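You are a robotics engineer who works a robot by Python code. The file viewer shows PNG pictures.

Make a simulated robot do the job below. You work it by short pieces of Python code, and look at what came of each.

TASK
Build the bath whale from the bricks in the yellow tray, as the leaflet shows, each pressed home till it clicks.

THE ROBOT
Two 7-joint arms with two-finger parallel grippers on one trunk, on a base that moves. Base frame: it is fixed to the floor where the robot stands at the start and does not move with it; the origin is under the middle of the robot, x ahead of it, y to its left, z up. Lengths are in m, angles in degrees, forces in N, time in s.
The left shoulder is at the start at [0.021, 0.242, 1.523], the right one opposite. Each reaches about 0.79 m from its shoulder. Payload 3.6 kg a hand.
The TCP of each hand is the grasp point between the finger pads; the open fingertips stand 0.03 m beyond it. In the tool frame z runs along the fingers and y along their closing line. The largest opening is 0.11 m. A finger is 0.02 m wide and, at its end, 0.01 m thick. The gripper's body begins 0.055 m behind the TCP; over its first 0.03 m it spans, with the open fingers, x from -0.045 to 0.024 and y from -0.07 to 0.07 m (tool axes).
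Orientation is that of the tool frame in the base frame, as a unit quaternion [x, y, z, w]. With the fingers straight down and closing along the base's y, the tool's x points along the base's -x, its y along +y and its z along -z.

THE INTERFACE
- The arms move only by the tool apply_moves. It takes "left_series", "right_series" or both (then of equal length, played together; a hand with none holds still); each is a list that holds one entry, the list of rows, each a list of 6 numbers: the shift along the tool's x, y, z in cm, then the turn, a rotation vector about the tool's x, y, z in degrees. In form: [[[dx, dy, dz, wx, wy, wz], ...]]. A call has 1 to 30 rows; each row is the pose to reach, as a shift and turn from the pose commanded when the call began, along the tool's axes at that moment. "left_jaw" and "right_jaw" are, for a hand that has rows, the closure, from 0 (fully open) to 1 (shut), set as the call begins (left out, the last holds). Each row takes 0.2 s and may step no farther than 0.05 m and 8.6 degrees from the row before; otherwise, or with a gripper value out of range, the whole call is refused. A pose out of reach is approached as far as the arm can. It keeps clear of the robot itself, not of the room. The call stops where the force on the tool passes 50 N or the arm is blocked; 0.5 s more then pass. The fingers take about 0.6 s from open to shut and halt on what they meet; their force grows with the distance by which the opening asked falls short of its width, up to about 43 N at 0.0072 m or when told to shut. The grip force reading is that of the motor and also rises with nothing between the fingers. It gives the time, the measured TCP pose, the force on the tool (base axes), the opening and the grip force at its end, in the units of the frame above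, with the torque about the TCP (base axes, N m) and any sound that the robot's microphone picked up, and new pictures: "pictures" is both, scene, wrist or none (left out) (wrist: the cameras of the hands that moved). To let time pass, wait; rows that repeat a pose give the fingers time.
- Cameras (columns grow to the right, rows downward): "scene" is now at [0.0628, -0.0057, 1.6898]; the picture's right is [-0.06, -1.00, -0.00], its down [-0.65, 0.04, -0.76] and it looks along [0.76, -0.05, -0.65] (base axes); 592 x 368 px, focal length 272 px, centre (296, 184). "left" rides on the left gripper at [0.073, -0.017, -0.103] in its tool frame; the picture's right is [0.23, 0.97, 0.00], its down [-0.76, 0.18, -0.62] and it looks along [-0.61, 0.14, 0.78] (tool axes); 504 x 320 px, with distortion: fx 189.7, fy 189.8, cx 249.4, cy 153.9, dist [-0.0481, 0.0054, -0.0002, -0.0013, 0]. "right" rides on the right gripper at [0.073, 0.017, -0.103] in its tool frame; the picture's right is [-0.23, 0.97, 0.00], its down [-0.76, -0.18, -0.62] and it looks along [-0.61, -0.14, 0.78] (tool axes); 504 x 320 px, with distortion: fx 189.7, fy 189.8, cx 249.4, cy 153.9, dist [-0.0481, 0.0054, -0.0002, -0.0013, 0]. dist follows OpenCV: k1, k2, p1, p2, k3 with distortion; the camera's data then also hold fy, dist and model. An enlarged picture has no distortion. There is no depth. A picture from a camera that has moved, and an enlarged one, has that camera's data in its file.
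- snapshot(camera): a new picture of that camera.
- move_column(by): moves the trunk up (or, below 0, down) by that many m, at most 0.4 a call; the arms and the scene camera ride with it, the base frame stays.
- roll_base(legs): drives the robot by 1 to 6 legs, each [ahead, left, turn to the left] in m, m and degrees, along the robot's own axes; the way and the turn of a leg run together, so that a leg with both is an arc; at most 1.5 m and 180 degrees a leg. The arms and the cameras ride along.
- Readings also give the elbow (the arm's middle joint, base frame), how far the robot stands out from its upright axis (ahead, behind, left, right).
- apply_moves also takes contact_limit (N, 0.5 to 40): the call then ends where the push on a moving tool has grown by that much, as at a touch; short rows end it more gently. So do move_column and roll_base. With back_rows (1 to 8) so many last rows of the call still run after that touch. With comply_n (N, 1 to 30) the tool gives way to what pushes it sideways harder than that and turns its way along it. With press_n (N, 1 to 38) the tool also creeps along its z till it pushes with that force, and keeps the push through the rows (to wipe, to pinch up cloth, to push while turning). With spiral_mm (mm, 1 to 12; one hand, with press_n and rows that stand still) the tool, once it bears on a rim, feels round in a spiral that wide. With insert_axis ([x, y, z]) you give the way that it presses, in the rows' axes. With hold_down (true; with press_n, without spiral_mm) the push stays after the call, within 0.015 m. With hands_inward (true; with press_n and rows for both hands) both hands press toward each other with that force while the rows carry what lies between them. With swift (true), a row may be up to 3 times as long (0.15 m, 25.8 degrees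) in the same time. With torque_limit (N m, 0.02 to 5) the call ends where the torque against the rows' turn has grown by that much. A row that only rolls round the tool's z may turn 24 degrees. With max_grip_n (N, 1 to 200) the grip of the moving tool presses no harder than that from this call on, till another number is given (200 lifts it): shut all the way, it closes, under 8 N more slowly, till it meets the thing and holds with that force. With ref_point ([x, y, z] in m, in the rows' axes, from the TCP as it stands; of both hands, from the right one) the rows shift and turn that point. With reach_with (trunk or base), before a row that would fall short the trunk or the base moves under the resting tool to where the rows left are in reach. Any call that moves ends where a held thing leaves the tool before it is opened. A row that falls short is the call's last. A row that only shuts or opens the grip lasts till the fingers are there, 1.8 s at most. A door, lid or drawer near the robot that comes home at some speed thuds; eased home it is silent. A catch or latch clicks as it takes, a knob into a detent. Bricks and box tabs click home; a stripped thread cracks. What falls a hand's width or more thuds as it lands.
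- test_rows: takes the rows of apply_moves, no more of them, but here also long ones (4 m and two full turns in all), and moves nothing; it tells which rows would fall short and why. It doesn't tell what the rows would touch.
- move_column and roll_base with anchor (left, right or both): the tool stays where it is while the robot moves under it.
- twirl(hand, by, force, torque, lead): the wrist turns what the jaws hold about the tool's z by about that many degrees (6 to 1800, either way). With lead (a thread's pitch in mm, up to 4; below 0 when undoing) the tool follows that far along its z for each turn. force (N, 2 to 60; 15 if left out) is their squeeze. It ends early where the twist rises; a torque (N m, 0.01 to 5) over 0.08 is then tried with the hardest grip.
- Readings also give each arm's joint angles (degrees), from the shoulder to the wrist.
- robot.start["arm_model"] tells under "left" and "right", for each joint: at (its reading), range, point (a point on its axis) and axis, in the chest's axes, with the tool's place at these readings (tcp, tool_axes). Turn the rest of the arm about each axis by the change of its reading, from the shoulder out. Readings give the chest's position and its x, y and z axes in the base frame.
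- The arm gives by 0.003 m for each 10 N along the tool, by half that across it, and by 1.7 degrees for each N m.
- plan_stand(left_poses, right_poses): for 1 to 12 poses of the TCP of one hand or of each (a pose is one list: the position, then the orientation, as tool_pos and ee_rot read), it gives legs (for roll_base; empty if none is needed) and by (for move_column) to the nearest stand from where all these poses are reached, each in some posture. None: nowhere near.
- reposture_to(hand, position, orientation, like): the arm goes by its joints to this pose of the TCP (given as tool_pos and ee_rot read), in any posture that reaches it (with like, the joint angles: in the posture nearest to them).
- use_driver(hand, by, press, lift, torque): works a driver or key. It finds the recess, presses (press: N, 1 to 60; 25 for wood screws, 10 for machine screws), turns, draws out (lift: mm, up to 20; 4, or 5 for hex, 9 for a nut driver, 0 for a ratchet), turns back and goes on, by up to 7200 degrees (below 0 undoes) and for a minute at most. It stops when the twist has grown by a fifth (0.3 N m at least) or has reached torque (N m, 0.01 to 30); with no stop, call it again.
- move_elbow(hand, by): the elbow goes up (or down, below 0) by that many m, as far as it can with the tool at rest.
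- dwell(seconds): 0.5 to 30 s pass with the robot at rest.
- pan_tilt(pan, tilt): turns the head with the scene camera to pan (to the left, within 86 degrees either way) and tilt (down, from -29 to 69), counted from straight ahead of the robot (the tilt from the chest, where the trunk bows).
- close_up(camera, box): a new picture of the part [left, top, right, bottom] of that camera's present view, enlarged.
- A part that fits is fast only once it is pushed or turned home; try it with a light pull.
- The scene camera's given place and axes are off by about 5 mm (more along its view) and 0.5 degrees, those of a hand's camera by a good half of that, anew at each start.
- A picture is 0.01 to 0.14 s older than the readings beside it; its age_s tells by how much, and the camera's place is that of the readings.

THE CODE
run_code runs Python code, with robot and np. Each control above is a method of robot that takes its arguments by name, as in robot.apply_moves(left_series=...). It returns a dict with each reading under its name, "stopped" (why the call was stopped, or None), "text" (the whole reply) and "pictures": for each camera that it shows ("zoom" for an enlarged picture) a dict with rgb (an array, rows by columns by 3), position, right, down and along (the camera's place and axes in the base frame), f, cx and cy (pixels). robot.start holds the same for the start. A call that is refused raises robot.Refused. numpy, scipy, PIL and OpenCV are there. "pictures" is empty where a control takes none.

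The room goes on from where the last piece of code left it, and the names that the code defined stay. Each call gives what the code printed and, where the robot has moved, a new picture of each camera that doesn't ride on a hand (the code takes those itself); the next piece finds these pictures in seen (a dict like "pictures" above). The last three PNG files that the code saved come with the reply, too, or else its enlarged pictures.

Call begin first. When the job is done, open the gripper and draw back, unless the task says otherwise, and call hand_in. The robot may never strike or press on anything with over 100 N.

Request:
begin()

```text
The code runs in /workdir/runs/start0.
time_s: 0.0
left_tool_pos: [0.3749, 0.1622, 1.1141]
left_ee_rot: [-0.006, 1.0, 0.002, 0.002]
left_ft_force: [0.3, 1.0, -0.6]
left_ft_torque: [-0.04, 0.0, -0.01]
left_grip_width: 0.1099
left_grip_force: 0.0
left_joint angles: [14.4, -4.1, -10.2, 93.9, 53.4, -141.3, 65.9]
left_elbow: [0.1242, 0.2151, 1.2284]
right_tool_pos: [0.3778, -0.153, 1.073]
right_ee_rot: [0.001, 1.0, 0.004, 0.003]
right_ft_force: [-0.7, 0.2, 0.1]
right_ft_torque: [0.01, 0.01, 0.0]
right_grip_width: 0.1103
right_grip_force: 0.0
right_joint angles: [62.3, 30.2, -101.3, 86.6, -135.1, 76.2, -137.1]
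right_elbow: [0.2673, -0.3701, 1.3847]
trunk travel left (down, up): [-0.636, 0.127]
robot x, y, heading: [-0.0033, 0.0004, -0.1]
stands out: [0.436, 0.279, 0.299, 0.445]
chest position: [-0.0309, -0.001, 1.5262]
chest axes: [[0.9999, 0.0, 0.017], [0.0, 1.0, 0.0001], [-0.017, -0.0001, 0.9999]]
head pan, tilt: [-3.7, 41.9]
at 0 s; pictures: scene
```

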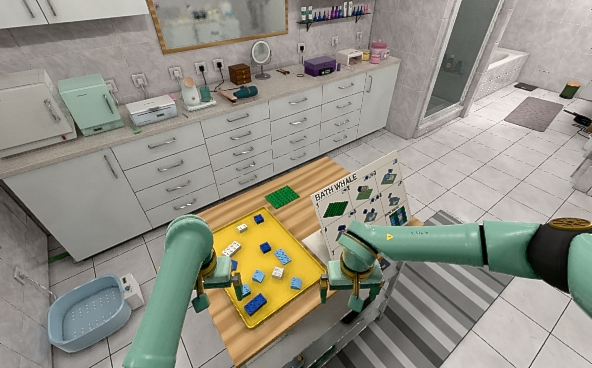

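```python
from PIL import Image
import cv2
print(robot.start.keys())
print(robot.start['arm_model'])
def save(p,name):
    Image.fromarray(p['rgb']).save(name)
r=robot.close_up(camera='scene',box=[300,140,430,260]); print(r['text']); save(r['pictures']['zoom'],'a.png')
r=robot.close_up(camera='scene',box=[190,170,340,330]); save(r['pictures']['zoom'],'b.png')
print({k:v for k,v in r['pictures']['zoom'].items() if k!='rgb'}, r['pictures']['zoom']['rgb'].shape)
```

```text
dict_keys(['stopped', 'text', 'time_s', 'left_tool_pos', 'left_ee_rot', 'left_ft_force', 'left_ft_torque', 'left_grip_width', 'left_grip_force', 'left_joint angles', 'left_elbow', 'right_tool_pos', 'right_ee_rot', 'right_ft_force', 'right_ft_torque', 'right_grip_width', 'right_grip_force', 'right_joint angles', 'right_elbow', 'trunk travel left (down, up)', 'robot x, y, heading', 'stands out', 'chest position', 'chest axes', 'head pan, tilt', 'pictures', 'arm_model'])
{'left': {'at': [14.36, -4.13, -10.17, 93.85, 53.36, -141.26, 65.88], 'range': [[-66.0, 170.0], [-23.0, 147.0], [-147.0, 147.0], [2.0, 144.0], [-164.0, 164.0], [-164.0, 164.0], [-172.0, 172.0]], 'point': [[0.0516, 0.1738, -0.0044], [0.0516, 0.2418, -0.0044], [0.0729, 0.235, -0.0953], [0.1504, 0.2142, -0.3005], [0.2453, 0.196, -0.3006], [0.4291, 0.1625, -0.2416], [0.4271, 0.1627, -0.2965]], 'axis': [[0.0, -1.0, 0.0001], [0.9737, 0.0, 0.2278], [-0.2272, 0.072, 0.9712], [-0.188, -0.9817, 0.0288], [-0.9381, 0.1708, -0.3013], [-0.7685, -0.3637, 0.5265], [0.0352, -0.0031, 0.9994]], 'slides': [False, False, False, False, False, False, False], 'tcp': [0.4224, 0.1631, -0.4314], 'tool_axes': [[-0.9993, -0.0105, 0.0352], [-0.0103, 0.9999, 0.0035], [-0.0352, 0.0031, -0.9994]]}, 'right': {'at': [62.28, 30.24, -101.32, 86.62, -135.09, 76.19, -137.14], 'range':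 [[-66.0, 170.0], [-23.0, 147.0], [-147.0, 147.0], [2.0, 144.0], [-164.0, 164.0], [-164.0, 164.0], [-172.0, 172.0]], 'point': [[0.0516, -0.1736, -0.0044], [0.0516, -0.2416, -0.0044], [0.1224, -0.2888, -0.0435], [0.2974, -0.3741, -0.1467], [0.354, -0.315, -0.1982], [0.4287, -0.1552, -0.2833], [0.4268, -0.1547, -0.3383]], 'axis': [[0.0, -1.0, 0.0001], [-0.4835, 0.0, -0.8754], [0.7562, -0.5037, -0.4177], [0.5606, 0.1696, 0.8105], [0.3813, 0.8159, -0.4345], [-0.6024, 0.6419, -0.4744], [-0.0334, 0.0093, -0.9994]], 'slides': [False, False, False, False, False, False, False], 'tcp': [0.4223, -0.1534, -0.4732], 'tool_axes': [[-0.9994, 0.0043, 0.0334], [0.0046, 1.0, 0.0091], [-0.0334, 0.0093, -0.9994]]}}
3.07 times; it has an f, cx and cy of its own
{'position': array([ 0.0628, -0.0057,  1.6898]), 'right': array([-0.0644, -0.9979, -0.0014]), 'down': array([-0.6513,  0.0431, -0.7576]), 'along': array([ 0.7561, -0.0478, -0.6527]), 'f': 625.1, 'cx': 367.3, 'cy': 32.2, 'age_s': 0.036} (368, 592, 3)
at 0 s; pictures: a.png, b.png
```

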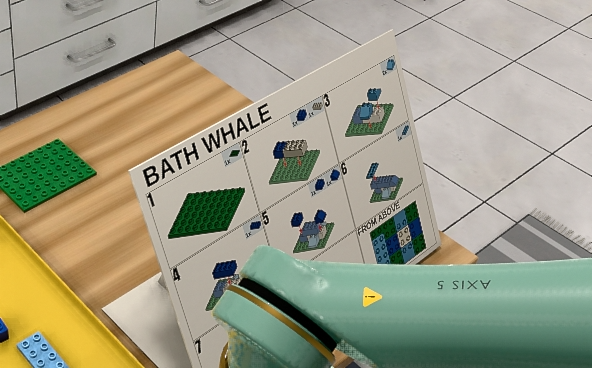

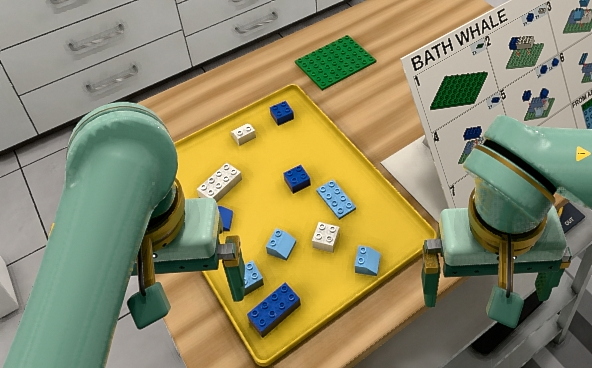

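```python
from scipy.spatial.transform import Rotation as Rot
np.set_printoptions(precision=4,suppress=True)
r=robot.snapshot(camera='left'); print(r['text']); pl=r['pictures']['left']; save(pl,'a.png'); print({k:v for k,v in pl.items() if k!='rgb'})
r=robot.snapshot(camera='right'); pr=r['pictures']['right']; save(pr,'b.png'); print({k:v for k,v in pr.items() if k!='rgb'})
print(r.keys())
```

```text
taken
{'position': array([0.3021, 0.1454, 1.2185]), 'right': array([-0.2375,  0.9714,  0.0027]), 'down': array([0.7581, 0.1837, 0.6258]), 'along': array([ 0.6073,  0.1506, -0.78  ]), 'f': 189.7, 'cx': 249.4, 'cy': 153.9, 'fy': 189.8, 'dist': array([-0.0481,  0.0054, -0.0002, -0.0013,  0.    ]), 'model': 'radial', 'age_s': 0.048}
{'position': array([ 0.3045, -0.1384,  1.1763]), 'right': array([0.2316, 0.9727, 0.0112]), 'down': array([ 0.7582, -0.1876,  0.6245]), 'along': array([ 0.6096, -0.1362, -0.7809]), 'f': 189.7, 'cx': 249.4, 'cy': 153.9, 'fy': 189.8, 'dist': array([-0.0481,  0.0054, -0.0002, -0.0013,  0.    ]), 'model': 'radial', 'age_s': 0.047}
dict_keys(['stopped', 'text', 'taken', 'pictures'])
at 0 s; pictures: a.png, b.png
```

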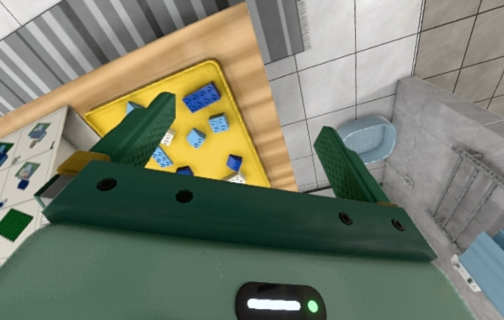

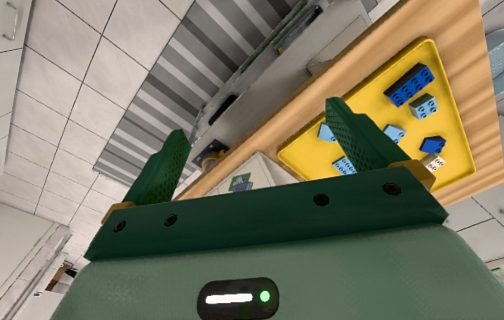

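```python
def ray(p,u,v):
    f=p['f']; fy=p.get('fy',f)
    if p.get('dist') is not None:
        K=np.array([[f,0,p['cx']],[0,fy,p['cy']],[0,0,1.]])
        x,y=cv2.undistortPoints(np.array([[[u,v]]],float),K,np.array(p['dist'],float))[0,0]
    else:
        x=(u-p['cx'])/f; y=(v-p['cy'])/fy
    d=np.array(p['along'])+x*np.array(p['right'])+y*np.array(p['down'])
    return np.array(p['position'],float),d/np.linalg.norm(d)
def onz(p,u,v,z):
    o,d=ray(p,u,v); return o+d*(z-o[2])/d[2]
def proj(p,X):
    X=np.atleast_2d(np.array(X,float))-np.array(p['position'])
    c=np.stack([X@p['right'],X@p['down'],X@p['along']],1)
    f=p['f']; fy=p.get('fy',f)
    K=np.array([[f,0,p['cx']],[0,fy,p['cy']],[0,0,1.]])
    dist=np.array(p['dist'],float) if p.get('dist') is not None else np.zeros(5)
    return cv2.projectPoints(c,np.zeros(3),np.zeros(3),K,dist)[0][:,0,:]
def tri(obs):
    A=np.zeros((3,3)); b=np.zeros(3); rs=[]
    for p,u,v in obs:
        o,d=ray(p,u,v); M=np.eye(3)-np.outer(d,d); A+=M; b+=M@o; rs.append((o,M))
    X=np.linalg.solve(A,b)
    return X,[round(float(np.linalg.norm(M@(X-o))),4) for o,M in rs]
r=robot.close_up(camera='scene',box=[190,170,340,330]); pz=r['pictures']['zoom']
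print(tri([(pz,273,305),(pl,201,97),(pr,408,84)]))
ps=robot.start['pictures']['scene']
z=0.83
X,_=tri([(pz,273,305),(pl,201,97),(pr,408,84)])
z=X[2]-0.02
for n,(u,v) in dict(plate=(335,61),trayfar=(300,85),traynear=(262,366),trayright=(440,238),leafbase=(381,163)).items():
    print(n,onz(pz,u,v,z))
for n,(u,v) in dict(tnear=(238,367),tfar=(328,155),tright=(421,222)).items():
    print(n,onz(ps,u,v,z))
```

```text
(array([0.4573, 0.0926, 0.8801]), [0.0025, 0.002, 0.0007])
plate [0.943  0.0012 0.8601]
trayfar [0.8826 0.0676 0.8601]
traynear [0.3918 0.1068 0.8601]
trayright [ 0.554  -0.1433  0.8601]
leafbase [ 0.6952 -0.0677  0.8601]
tnear [0.2993 0.1329 0.8601]
tfar [ 1.2492 -0.2521  0.8601]
tright [ 0.7572 -0.5528  0.8601]
at 0 s; pictures: 006_zoom.png
```

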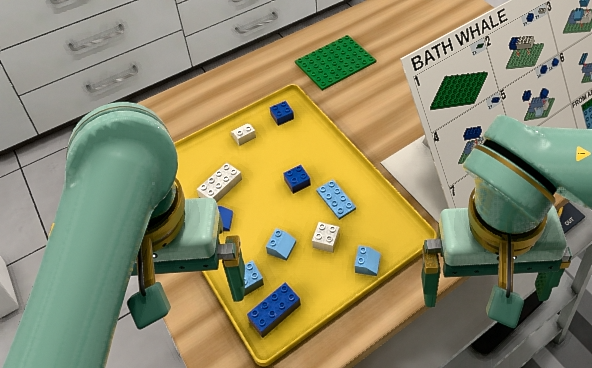

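```python
S={}
def upd(r):
    for k,v in r.items():
        if k not in('pictures','text'): S[k]=v
    return r
upd(robot.start)
def pose(h):
    return np.array(S[h+'_tool_pos'],float),Rot.from_quat(S[h+'_ee_rot'])
def Rdown(yaw):
    # fingers down; tool x points along -(cos yaw, sin yaw), tool y along (-sin, cos)
    return Rot.from_euler('z',yaw,degrees=True)*Rot.from_quat([0,1,0,0])
def mkrows(h,pos,R=None,step=0.04,astep=7.5,n=None):
    p0,R0=pose(h)
    if R is None: R=R0
    d=R0.inv().apply(np.array(pos,float)-p0); w=(R0.inv()*R).as_rotvec(degrees=True)
    if n is None: n=int(max(1,np.ceil(np.linalg.norm(d)/step),np.ceil(np.linalg.norm(w)/astep)))
    return [list(map(float,np.r_[d*100*(i+1)/n,w*(i+1)/n])) for i in range(n)]
def brief(h,r=None):
    p,R=pose(h)
    print(h,'pos',p,'z',R.apply([0,0,1]),'yaw',round(float(np.degrees(np.arctan2(*(-R.apply([1,0,0]))[1::-1]))),2),'F',S[h+'_ft_force'],'w',S[h+'_grip_width'],'gf',S[h+'_grip_force'],'stop',S.get('stopped'))
def goto(h,pos,R=None,jaw=None,step=0.04,astep=7.5,n=None,extra=0,quiet=False,**kw):
    rows=mkrows(h,pos,R,step,astep,n); rows+= [rows[-1]]*extra
    a={h+'_series':[rows]}
    if jaw is not None: a[h+'_jaw']=jaw
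    r=upd(robot.apply_moves(**a,**kw))
    if not quiet: brief(h)
    return r
def test(h,pos,R=None):
    r=robot.test_rows(**{h+'_series':[mkrows(h,pos,R,step=0.05,astep=8.5)]}); print(r['text']); return r
test('right',[0.2,-0.42,1.1])
```

```text
every row is in reach
at 0 s; pictures: scene
```

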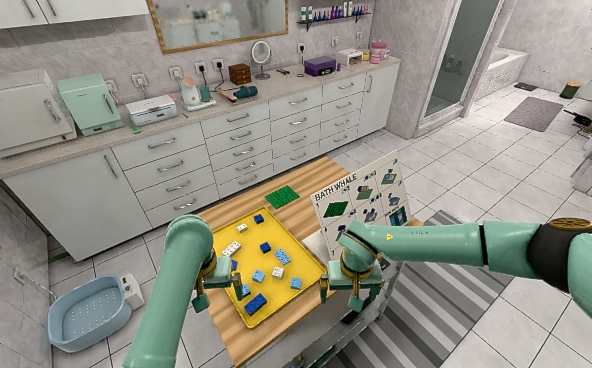

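```python
goto('right',[0.2,-0.42,1.1])
print(S['right_elbow'],S['right_joint angles'])
r=robot.close_up(camera='scene',box=[305,145,425,280]); save(r['pictures']['zoom'],'a.png')
```

```text
right pos [ 0.1974 -0.4167  1.0989] z [ 0.008   0.014  -0.9999] yaw -0.23 F [0.0, 0.6, -0.8] w 0.1103 gf 0.2 stop None
[0.0627, -0.5505, 1.4849] [58.2, 84.6, -109.2, 117.6, -136.4, 56.3, -149.4]
at 2 s; pictures: scene, a.png
```

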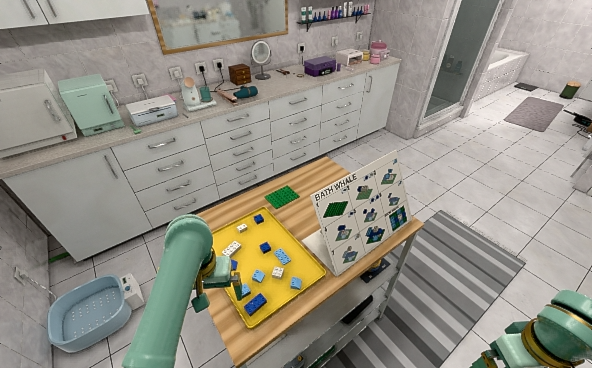

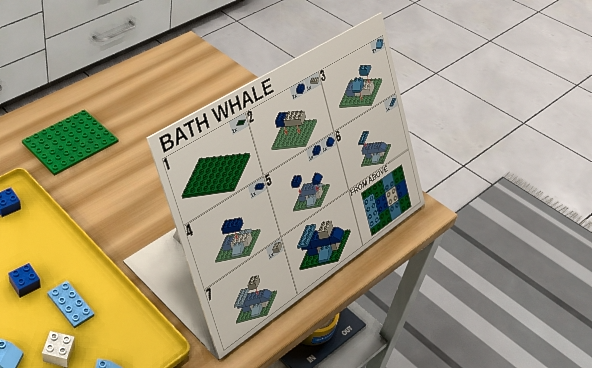

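```python
r=upd(robot.pan_tilt(pan=-45,tilt=60)); save(r['pictures']['scene'],'a.png')
r=upd(robot.pan_tilt(pan=50,tilt=55)); save(r['pictures']['scene'],'b.png')
r=upd(robot.pan_tilt(pan=-10,tilt=55)); save(r['pictures']['scene'],'c.png'); print(r['text'])
```

```text
time_s: 7.6
left_tool_pos: [0.3763, 0.1636, 1.1159]
left_ee_rot: [-0.007, 1.0, 0.003, 0.001]
left_ft_force: [0.1, 0.3, -0.2]
left_ft_torque: [0.0, 0.02, 0.0]
left_grip_width: 0.1099
left_grip_force: 0.1
left_joint angles: [14.4, -4.0, -10.2, 93.9, 53.5, -141.3, 66.1]
left_elbow: [0.1253, 0.2147, 1.2263]
right_tool_pos: [0.1972, -0.4177, 1.0982]
right_ee_rot: [0.002, 1.0, 0.006, 0.003]
right_ft_force: [0.2, 0.1, 0.2]
right_ft_torque: [-0.03, -0.02, 0.0]
right_grip_width: 0.1103
right_grip_force: 0.1
right_joint angles: [58.1, 84.5, -109.2, 117.4, -136.4, 56.4, -149.4]
right_elbow: [0.0652, -0.5521, 1.4834]
trunk travel left (down, up): [-0.636, 0.127]
robot x, y, heading: [-0.0033, 0.0004, -0.1]
stands out: [0.432, 0.279, 0.298, 0.616]
chest position: [-0.0313, 0.0001, 1.5278]
chest axes: [[0.9999, 0.0, 0.0171], [0.0, 1.0, 0.0002], [-0.0171, -0.0002, 0.9999]]
head pan, tilt: [-10.0, 55.0]
at 8 s; pictures: scene, a.png, b.png, c.png
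```

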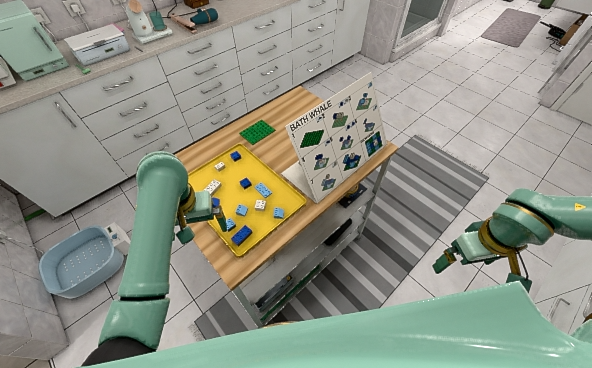

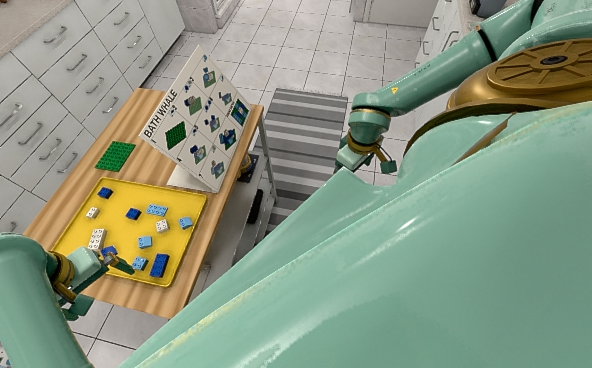

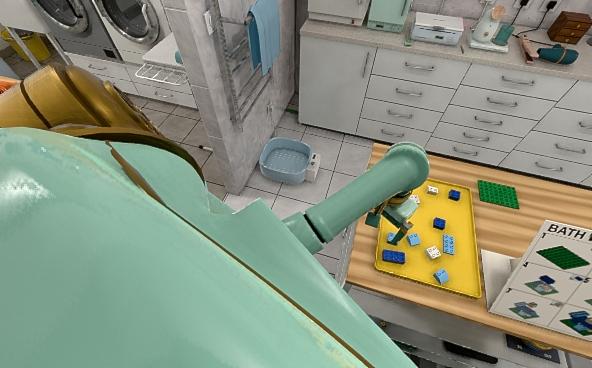

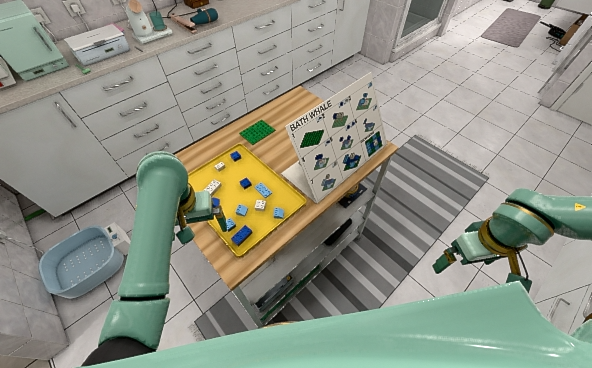

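```python
pc=r['pictures']['scene']
for n,(u,v) in dict(nl=(231,289),nr=(398,147),fr=(302,85),plate=(258,131),leafL=(318,203),leafR=(385,144),trayNL=(239,258),trayNR=(307,202),trayF=(243,144)).items():
    print(n,onz(pc,u,v,0.86))
r=upd(robot.pan_tilt(pan=-86,tilt=40)); save(r['pictures']['scene'],'a.png'); pa=r['pictures']['scene']
r=upd(robot.pan_tilt(pan=86,tilt=40)); save(r['pictures']['scene'],'b.png'); pb=r['pictures']['scene']
r=upd(robot.pan_tilt(pan=-20,tilt=45))
```

```text
nl [0.299  0.1365 0.86  ]
nr [ 0.7471 -0.558   0.86  ]
fr [ 1.2402 -0.2511  0.86  ]
plate [ 0.9442 -0.0014  0.86  ]
leafL [ 0.5405 -0.1753  0.86  ]
leafR [ 0.7728 -0.5119  0.86  ]
trayNL [0.388  0.1089 0.86  ]
trayNR [ 0.5514 -0.1381  0.86  ]
trayF [0.8773 0.0672 0.86  ]
at 15 s; pictures: scene, a.png, b.png
```

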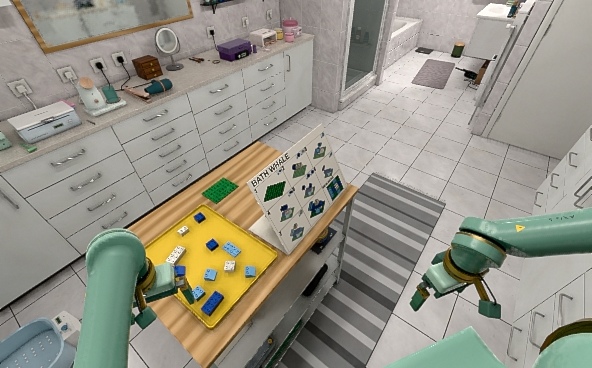

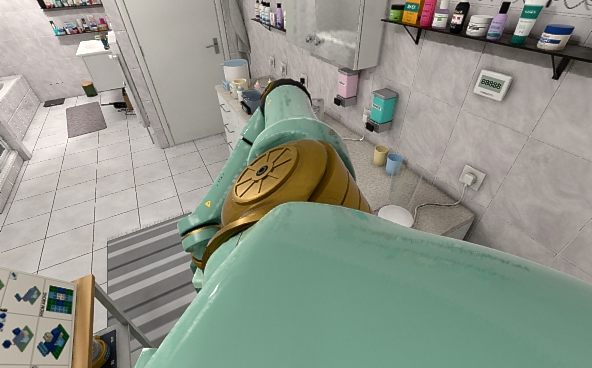

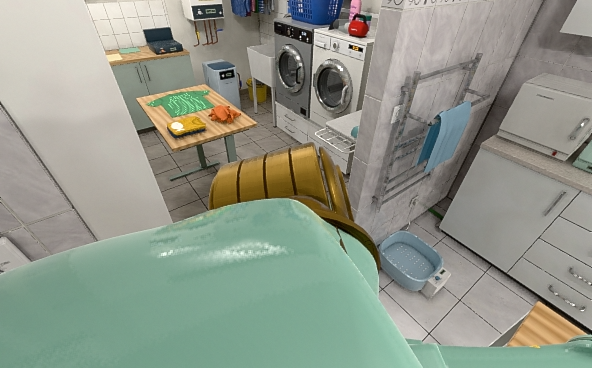

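```python
pc=seen['scene']
O=np.array([0.299,0.1365,0]); TH=32.8
U=np.array([np.cos(np.radians(TH)),np.sin(np.radians(TH)),0]); V=np.array([U[1],-U[0],0])
def uv(X): X=np.array(X); return np.array([(X-O)@U,(X-O)@V,X[2]])
for (u,v) in [(505,365),(520,270),(535,205),(445,205),(368,365)]:
    X=onz(pc,u,v,0); print((u,v),X,uv(X))
for (u,v) in [(219,90),(385,238),(225,145)]:
    X=onz(pa,u,v,0.9); print((u,v),X,uv(X))
for (u,v) in [(0,300),(200,182)]:
    X=onz(pc,u,v,0.); print((u,v),X,uv(X))
print(uv([0.944,0,0.86]),uv([0.54,-0.175,.86]),uv([0.773,-0.512,.86]),uv([0.388,0.109,.86]),uv([0.877,0.067,.86]))
```

```text
(505, 365) [ 0.0304 -1.1766  0.    ] [-0.937   0.9582  0.    ]
(520, 270) [ 0.4022 -1.7355  0.    ] [-0.9273  1.6294  0.    ]
(535, 205) [ 0.7856 -2.3682  0.    ] [-0.9478  2.3689  0.    ]
(445, 205) [ 1.0412 -1.6797 -0.    ] [-0.36    1.9287 -0.    ]
(368, 365) [ 0.2775 -0.501   0.    ] [-0.3634  0.5243  0.    ]
(219, 90) [ 0.7485 -2.1389  0.9   ] [-0.8547  2.1561  0.9   ]
(385, 238) [-0.2785 -0.7373  0.9   ] [-0.9588  0.4217  0.9   ]
(225, 145) [ 0.481  -1.3421  0.9   ] [-0.648   1.3414  0.9   ]
(0, 300) [1.3677 1.4728 0.    ] [ 1.6222 -0.5443  0.    ]
(200, 182) [2.0308 0.1885 0.    ] [1.4839 0.8945 0.    ]
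[0.4682 0.4641 0.86  ] [0.0338 0.3924 0.86  ] [0.0471 0.8019 0.86  ] [0.0599 0.0713 0.86  ] [0.4482 0.3715 0.86  ]
at 15 s; pictures: none, as the robot has not moved
```

```python
test('left',[0.22,0.36,1.2])
goto('left',[0.22,0.36,1.2])
goto('right',[0.24,-0.36,1.2])
print(S['left_elbow'],S['left_joint angles'],S['right_elbow'],S['right_joint angles'],S['stands out'])
def W(u,v,z=0): return O+u*U+v*V+np.array([0,0,z])
def legto(u,v,head):
    x,y,h=S['robot x, y, heading']; d=W(u,v)[:2]-[x,y]; c,s=np.cos(np.radians(h)),np.sin(np.radians(h))
    return [float(c*d[0]+s*d[1]),float(-s*d[0]+c*d[1]),float(head-h)]
print(legto(-0.42,0.0,0))
```

```text
every row is in reach
left pos [0.2203 0.3608 1.1973] z [ 0.01   -0.0059 -0.9999] yaw 0.8 F [0.2, -0.6, -0.6] w 0.1099 gf 0.1 stop None
right pos [ 0.2438 -0.3611  1.2   ] z [ 0.004   0.01   -0.9999] yaw -0.34 F [-0.6, 0.5, 0.1] w 0.1103 gf 0.0 stop None
[0.0383, 0.5485, 1.4576] [-8.7, 80.5, -19.2, 133.0, 91.2, -91.7, 75.0] [0.0783, -0.5496, 1.4941] [67.1, 83.2, -97.0, 128.7, -134.1, 81.6, -153.7] [0.298, 0.279, 0.62, 0.615]
[-0.0505783427241655, -0.09150586350637208, 0.1]
at 20 s; pictures: scene
```

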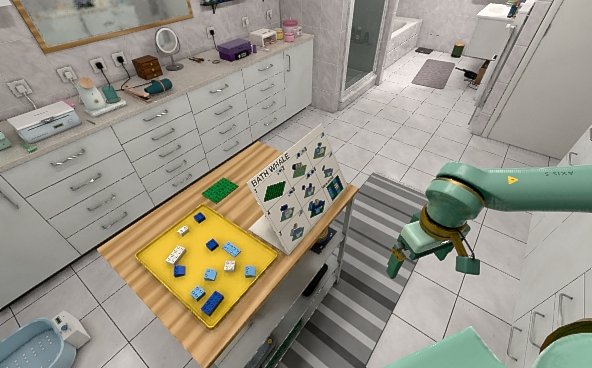

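```python
r=upd(robot.roll_base(legs=[[-0.04,-0.10,0]])); print(S['robot x, y, heading'],S['stopped'])
r=upd(robot.roll_base(legs=[[0,0,TH-S['robot x, y, heading'][2]]])); print(S['robot x, y, heading'],S['stopped'])
r=upd(robot.roll_base(legs=[legto(-0.42,0.58,TH)])); print(S['robot x, y, heading'],S['stopped'],uv(list(S['robot x, y, heading'][:2])+[0]))
r=upd(robot.pan_tilt(pan=0,tilt=48))
```

```text
[-0.037, -0.1008, 0.0] None
[-0.0404, -0.1018, 32.0] None
[0.2694, -0.5675, 33.9] None [-0.4062  0.5757  0.    ]
at 30 s; pictures: scene
```

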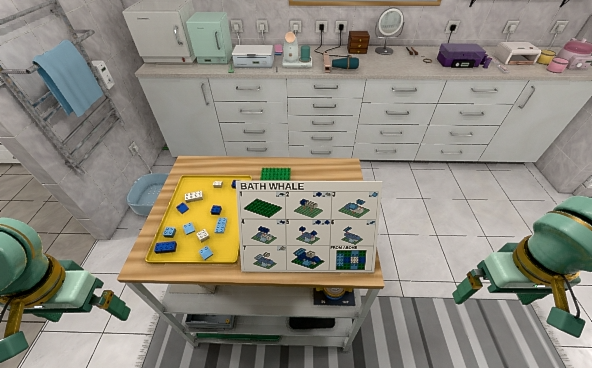

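```python
r=upd(robot.move_column(by=-0.25)); print(r['text'])
r=upd(robot.pan_tilt(pan=0,tilt=35))
p=r['pictures']['scene']; print({k:v for k,v in p.items() if k!='rgb'})
```

```text
time_s: 33.6
left_tool_pos: [0.2457, -0.1457, 0.9501]
left_ee_rot: [-0.301, 0.954, -0.001, 0.007]
left_ft_force: [0.3, -0.1, -0.1]
left_ft_torque: [0.0, -0.01, 0.0]
left_grip_width: 0.1099
left_grip_force: 0.0
left_joint angles: [-7.8, 93.0, -25.8, 138.6, 82.9, -75.1, 76.9]
left_elbow: [0.0199, -0.0658, 1.2726]
right_tool_pos: [0.6717, -0.7269, 0.9538]
right_ee_rot: [-0.29, 0.957, 0.008, 0.003]
right_ft_force: [0.3, 0.4, 0.3]
right_ft_torque: [0.0, -0.04, -0.02]
right_grip_width: 0.1103
right_grip_force: 0.1
right_joint angles: [40.1, 87.5, -67.7, 135.0, -137.9, 82.1, -151.8]
right_elbow: [0.6436, -0.979, 1.2472]
trunk travel left (down, up): [-0.386, 0.377]
robot x, y, heading: [0.2693, -0.5673, 33.9]
stands out: [0.298, 0.324, 0.622, 0.619]
chest position: [0.2696, -0.5659, 1.2797]
chest axes: [[0.8265, 0.5599, -0.0589], [-0.5609, 0.8279, -0.0001], [0.0487, 0.0331, 0.9983]]
head pan, tilt: [0.0, 48.0]
{'position': array([ 0.3574, -0.5071,  1.4524]), 'right': array([ 0.561 , -0.8278,  0.    ]), 'down': array([-0.4595, -0.3114, -0.8318]), 'along': array([ 0.6886,  0.4667, -0.5551]), 'f': 271.8, 'cx': 296.0, 'cy': 184.0, 'age_s': 0.025}
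at 35 s; pictures: scene
```

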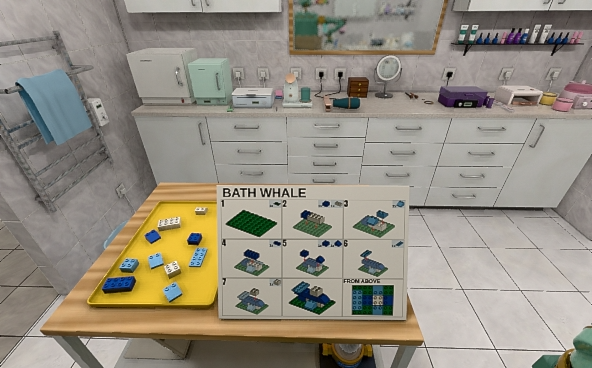

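```python
def zoom(cam,box,name=None,scale=2):
    r=robot.close_up(camera=cam,box=[int(b) for b in box]); p=r['pictures']['zoom']
    if name:
        im=Image.fromarray(p['rgb']); im=im.resize((int(im.width*scale),int(im.height*scale)),Image.LANCZOS); im.save(name)
    return p
L={}
L[1]=zoom('scene',[218,196,284,240],'a.png')
L[2]=zoom('scene',[280,196,346,240],'b.png')
L[3]=zoom('scene',[341,196,407,240],'c.png')
```

```text
at 35 s; pictures: a.png, b.png, c.png
```

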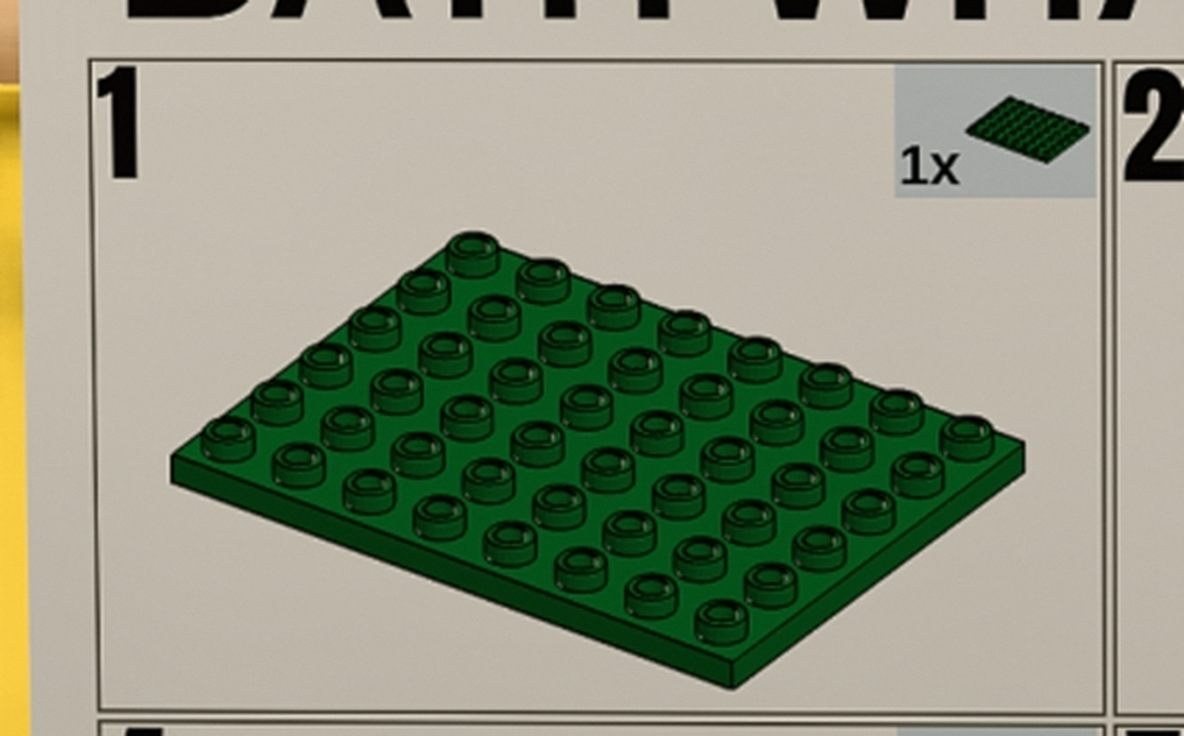

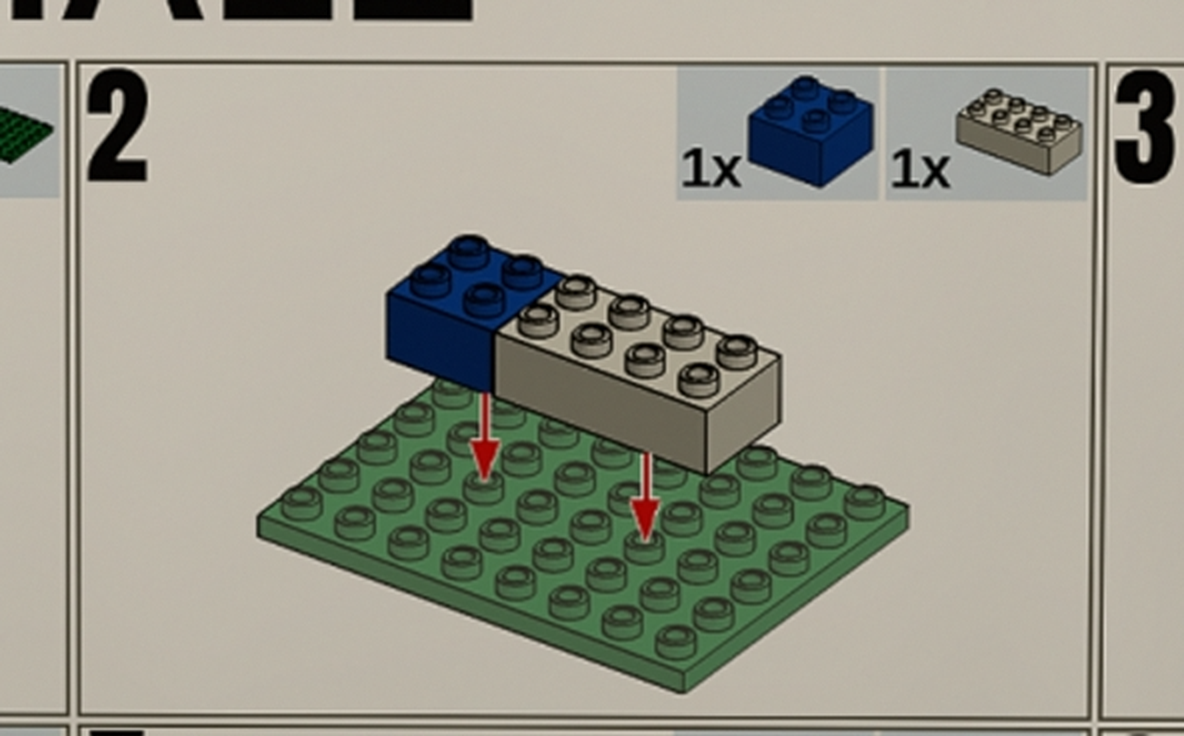

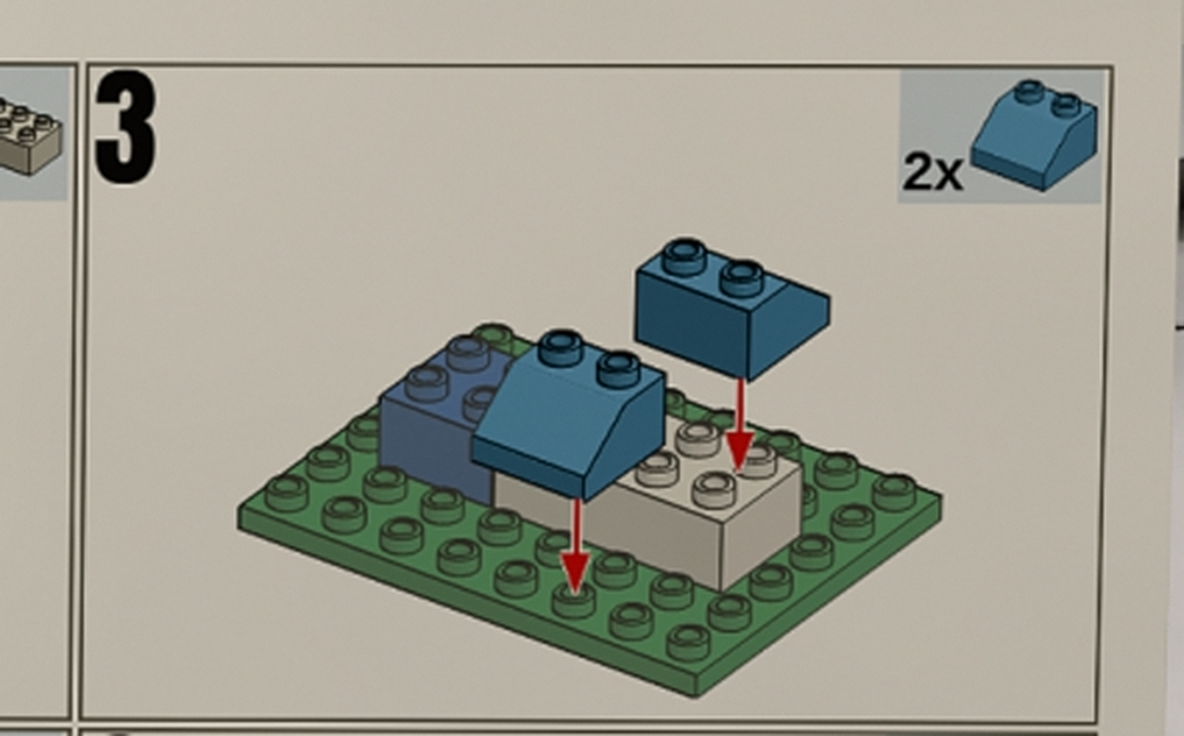

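```python
L[4]=zoom('scene',[218,236,284,280],'a.png')
L[5]=zoom('scene',[280,236,346,280],'b.png')
L[6]=zoom('scene',[341,236,407,280],'c.png')
```

```text
at 35 s; pictures: a.png, b.png, c.png
```

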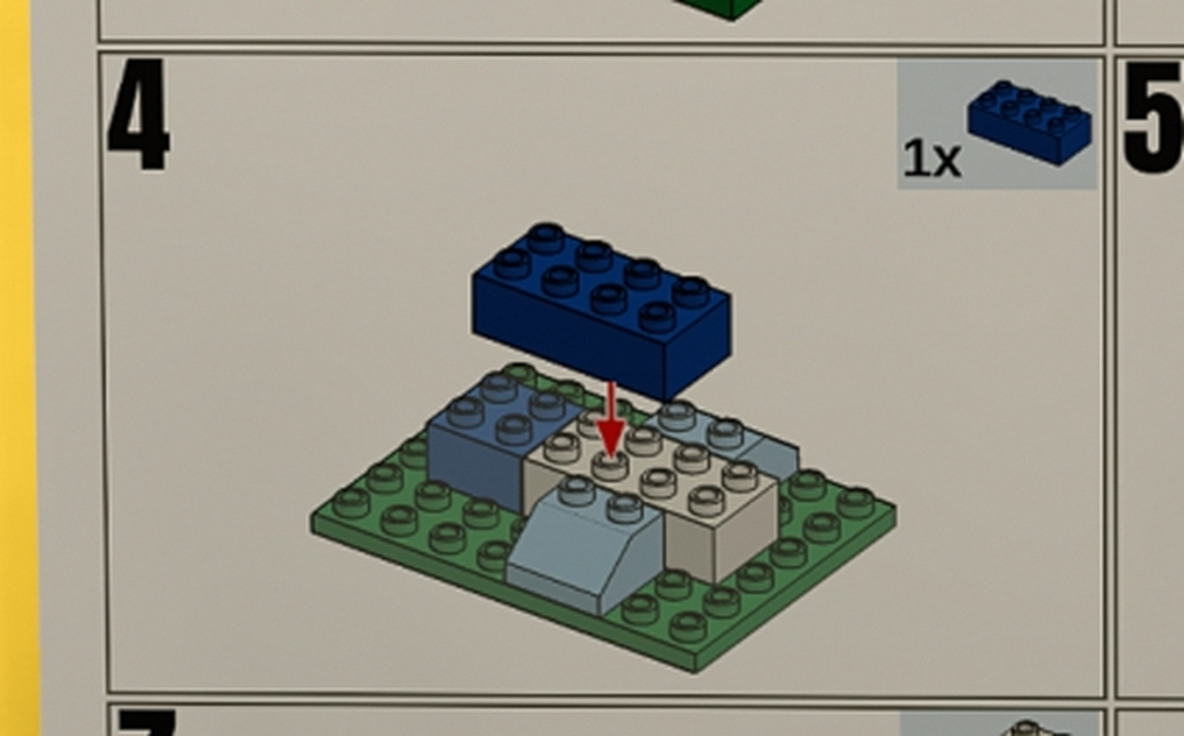

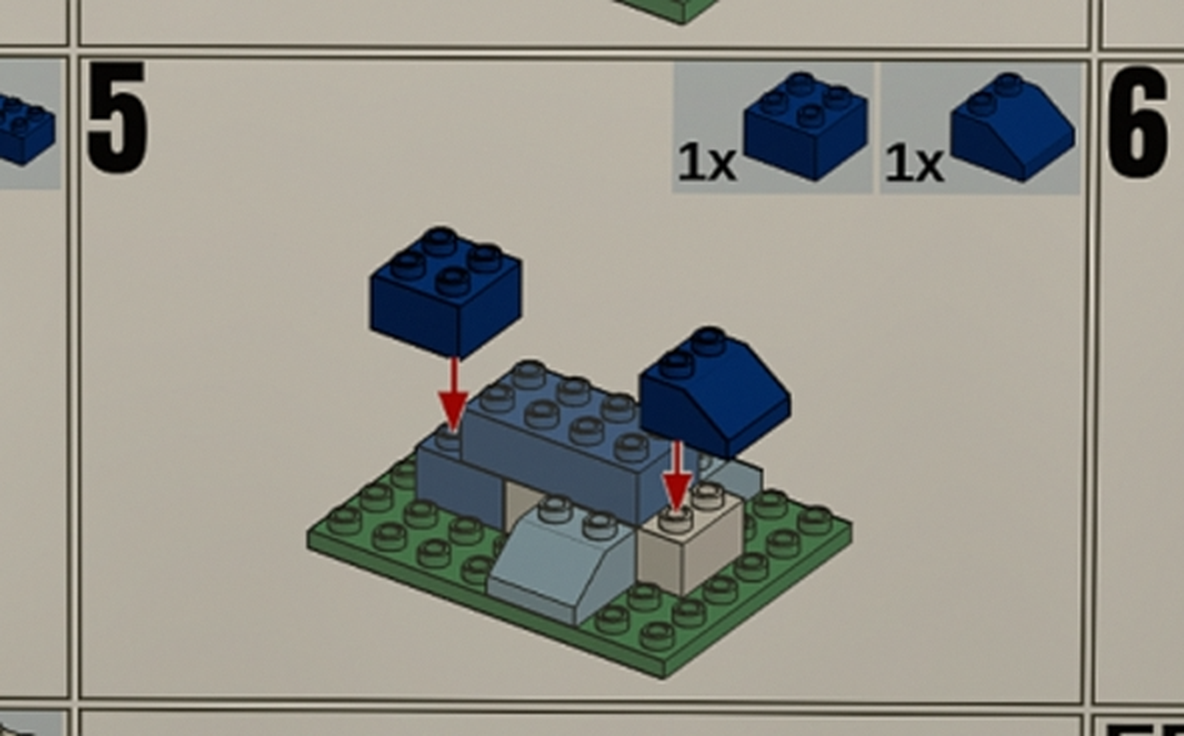

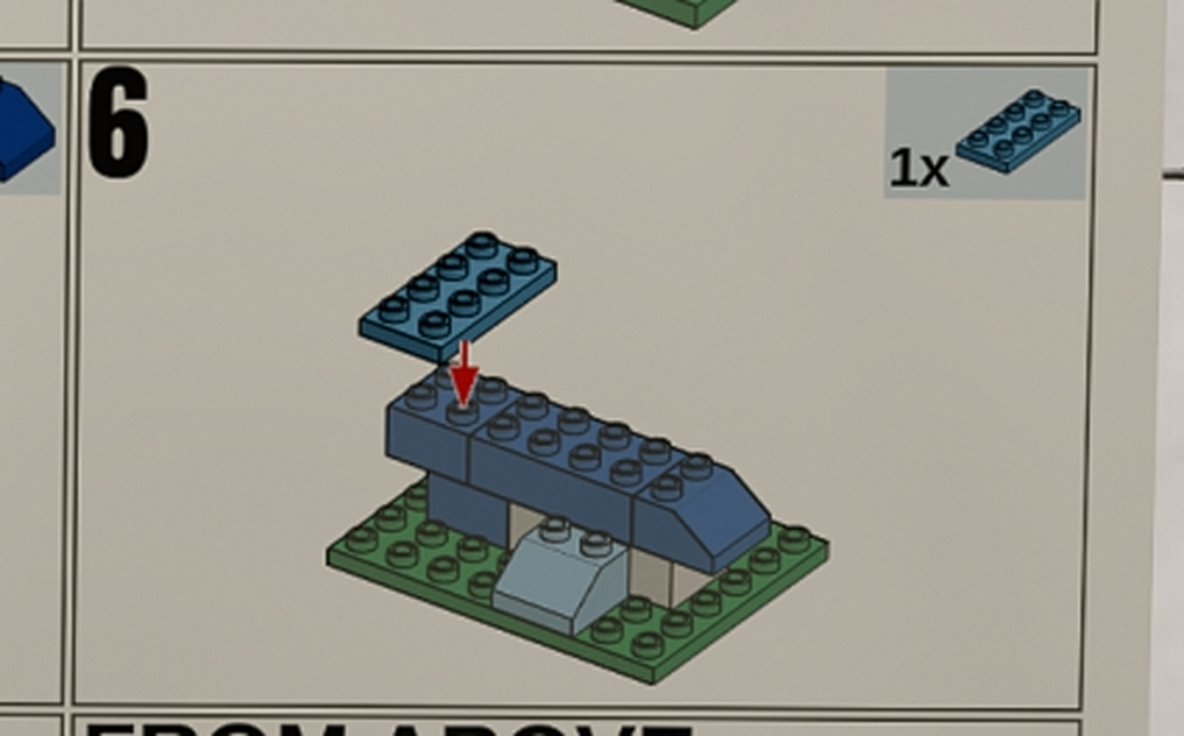

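```python
L[7]=zoom('scene',[218,275,284,319],'a.png')
L[8]=zoom('scene',[280,275,346,319],'b.png')
L[9]=zoom('scene',[341,275,407,319],'c.png')
```

```text
at 35 s; pictures: a.png, b.png, c.png
```

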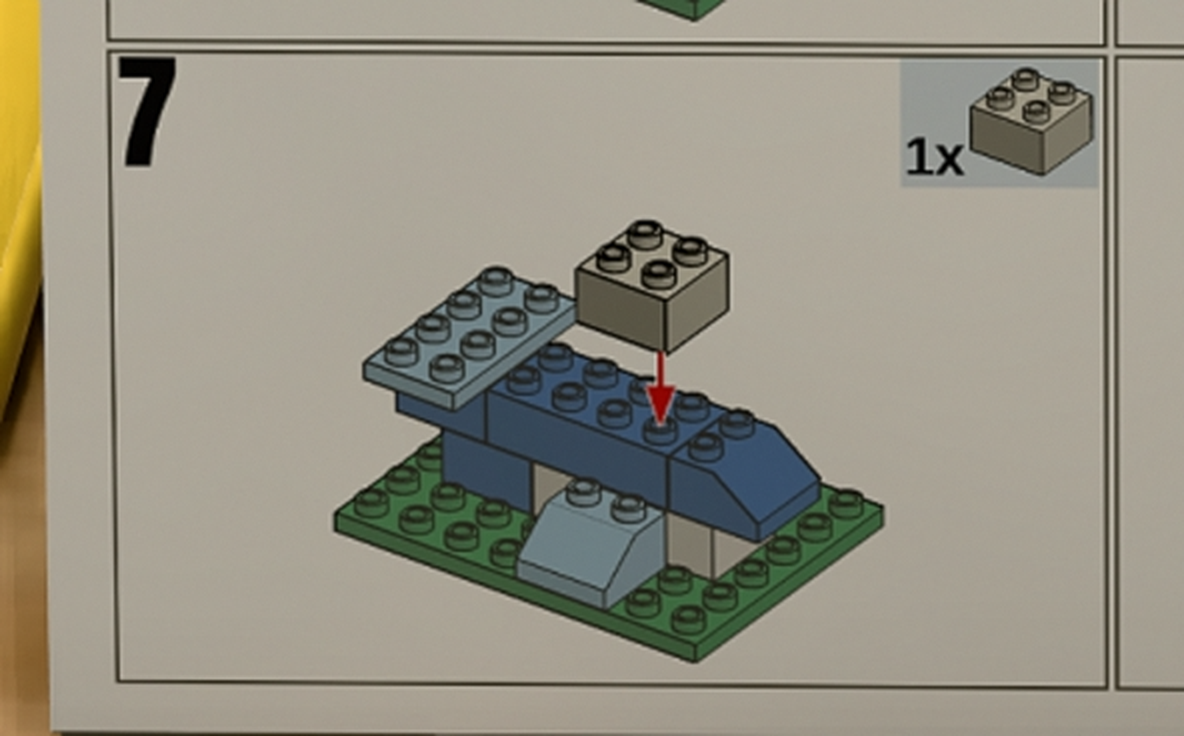

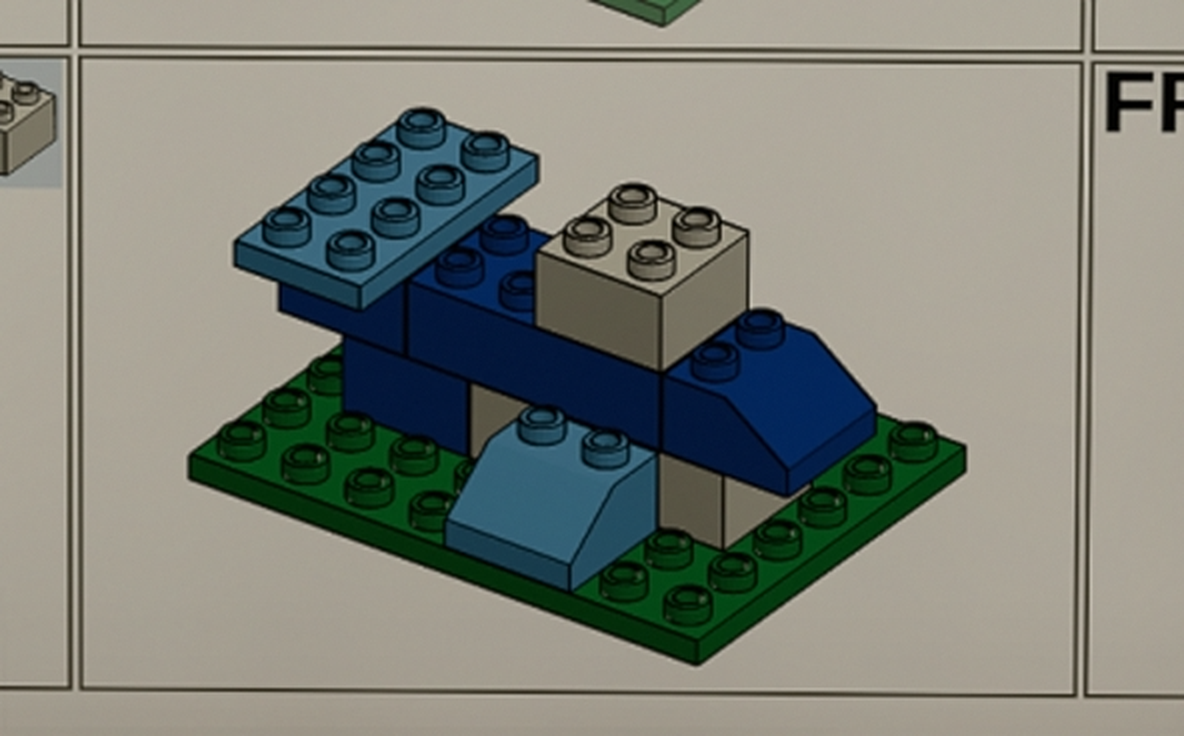

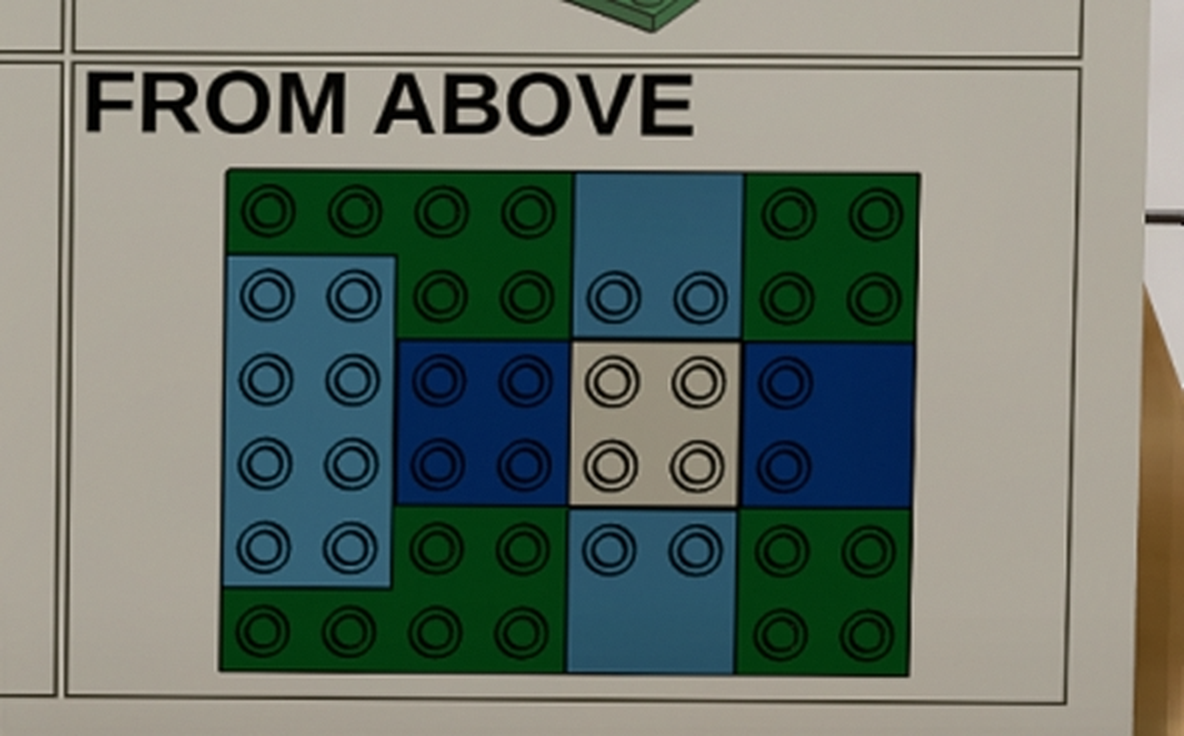

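```python
r=upd(robot.move_column(by=0.25))
r=upd(robot.roll_base(legs=[legto(-0.40,0.22,TH)])); print(S['robot x, y, heading'],S['stopped'],uv(list(S['robot x, y, heading'][:2])+[0]))
r=upd(robot.pan_tilt(pan=0,tilt=50)); ps=r['pictures']['scene']
c=proj(ps,[W(0.05,0.06,.86),W(0.46,0.38,.86),W(0.25,0.22,.86),W(0.468,0.464,.86)]); print(c)
T1=zoom('scene',[230,115,370,205],'a.png'); T2=zoom('scene',[226,170,366,260],'b.png')
```

```text
[0.0836, -0.2665, 33.0] None [-0.3994  0.2221  0.    ]
[[247.3242 258.7143]
 [335.3218 167.8894]
 [297.1958 208.3337]
 [355.0562 166.594 ]]
at 43 s; pictures: scene, a.png, b.png
```

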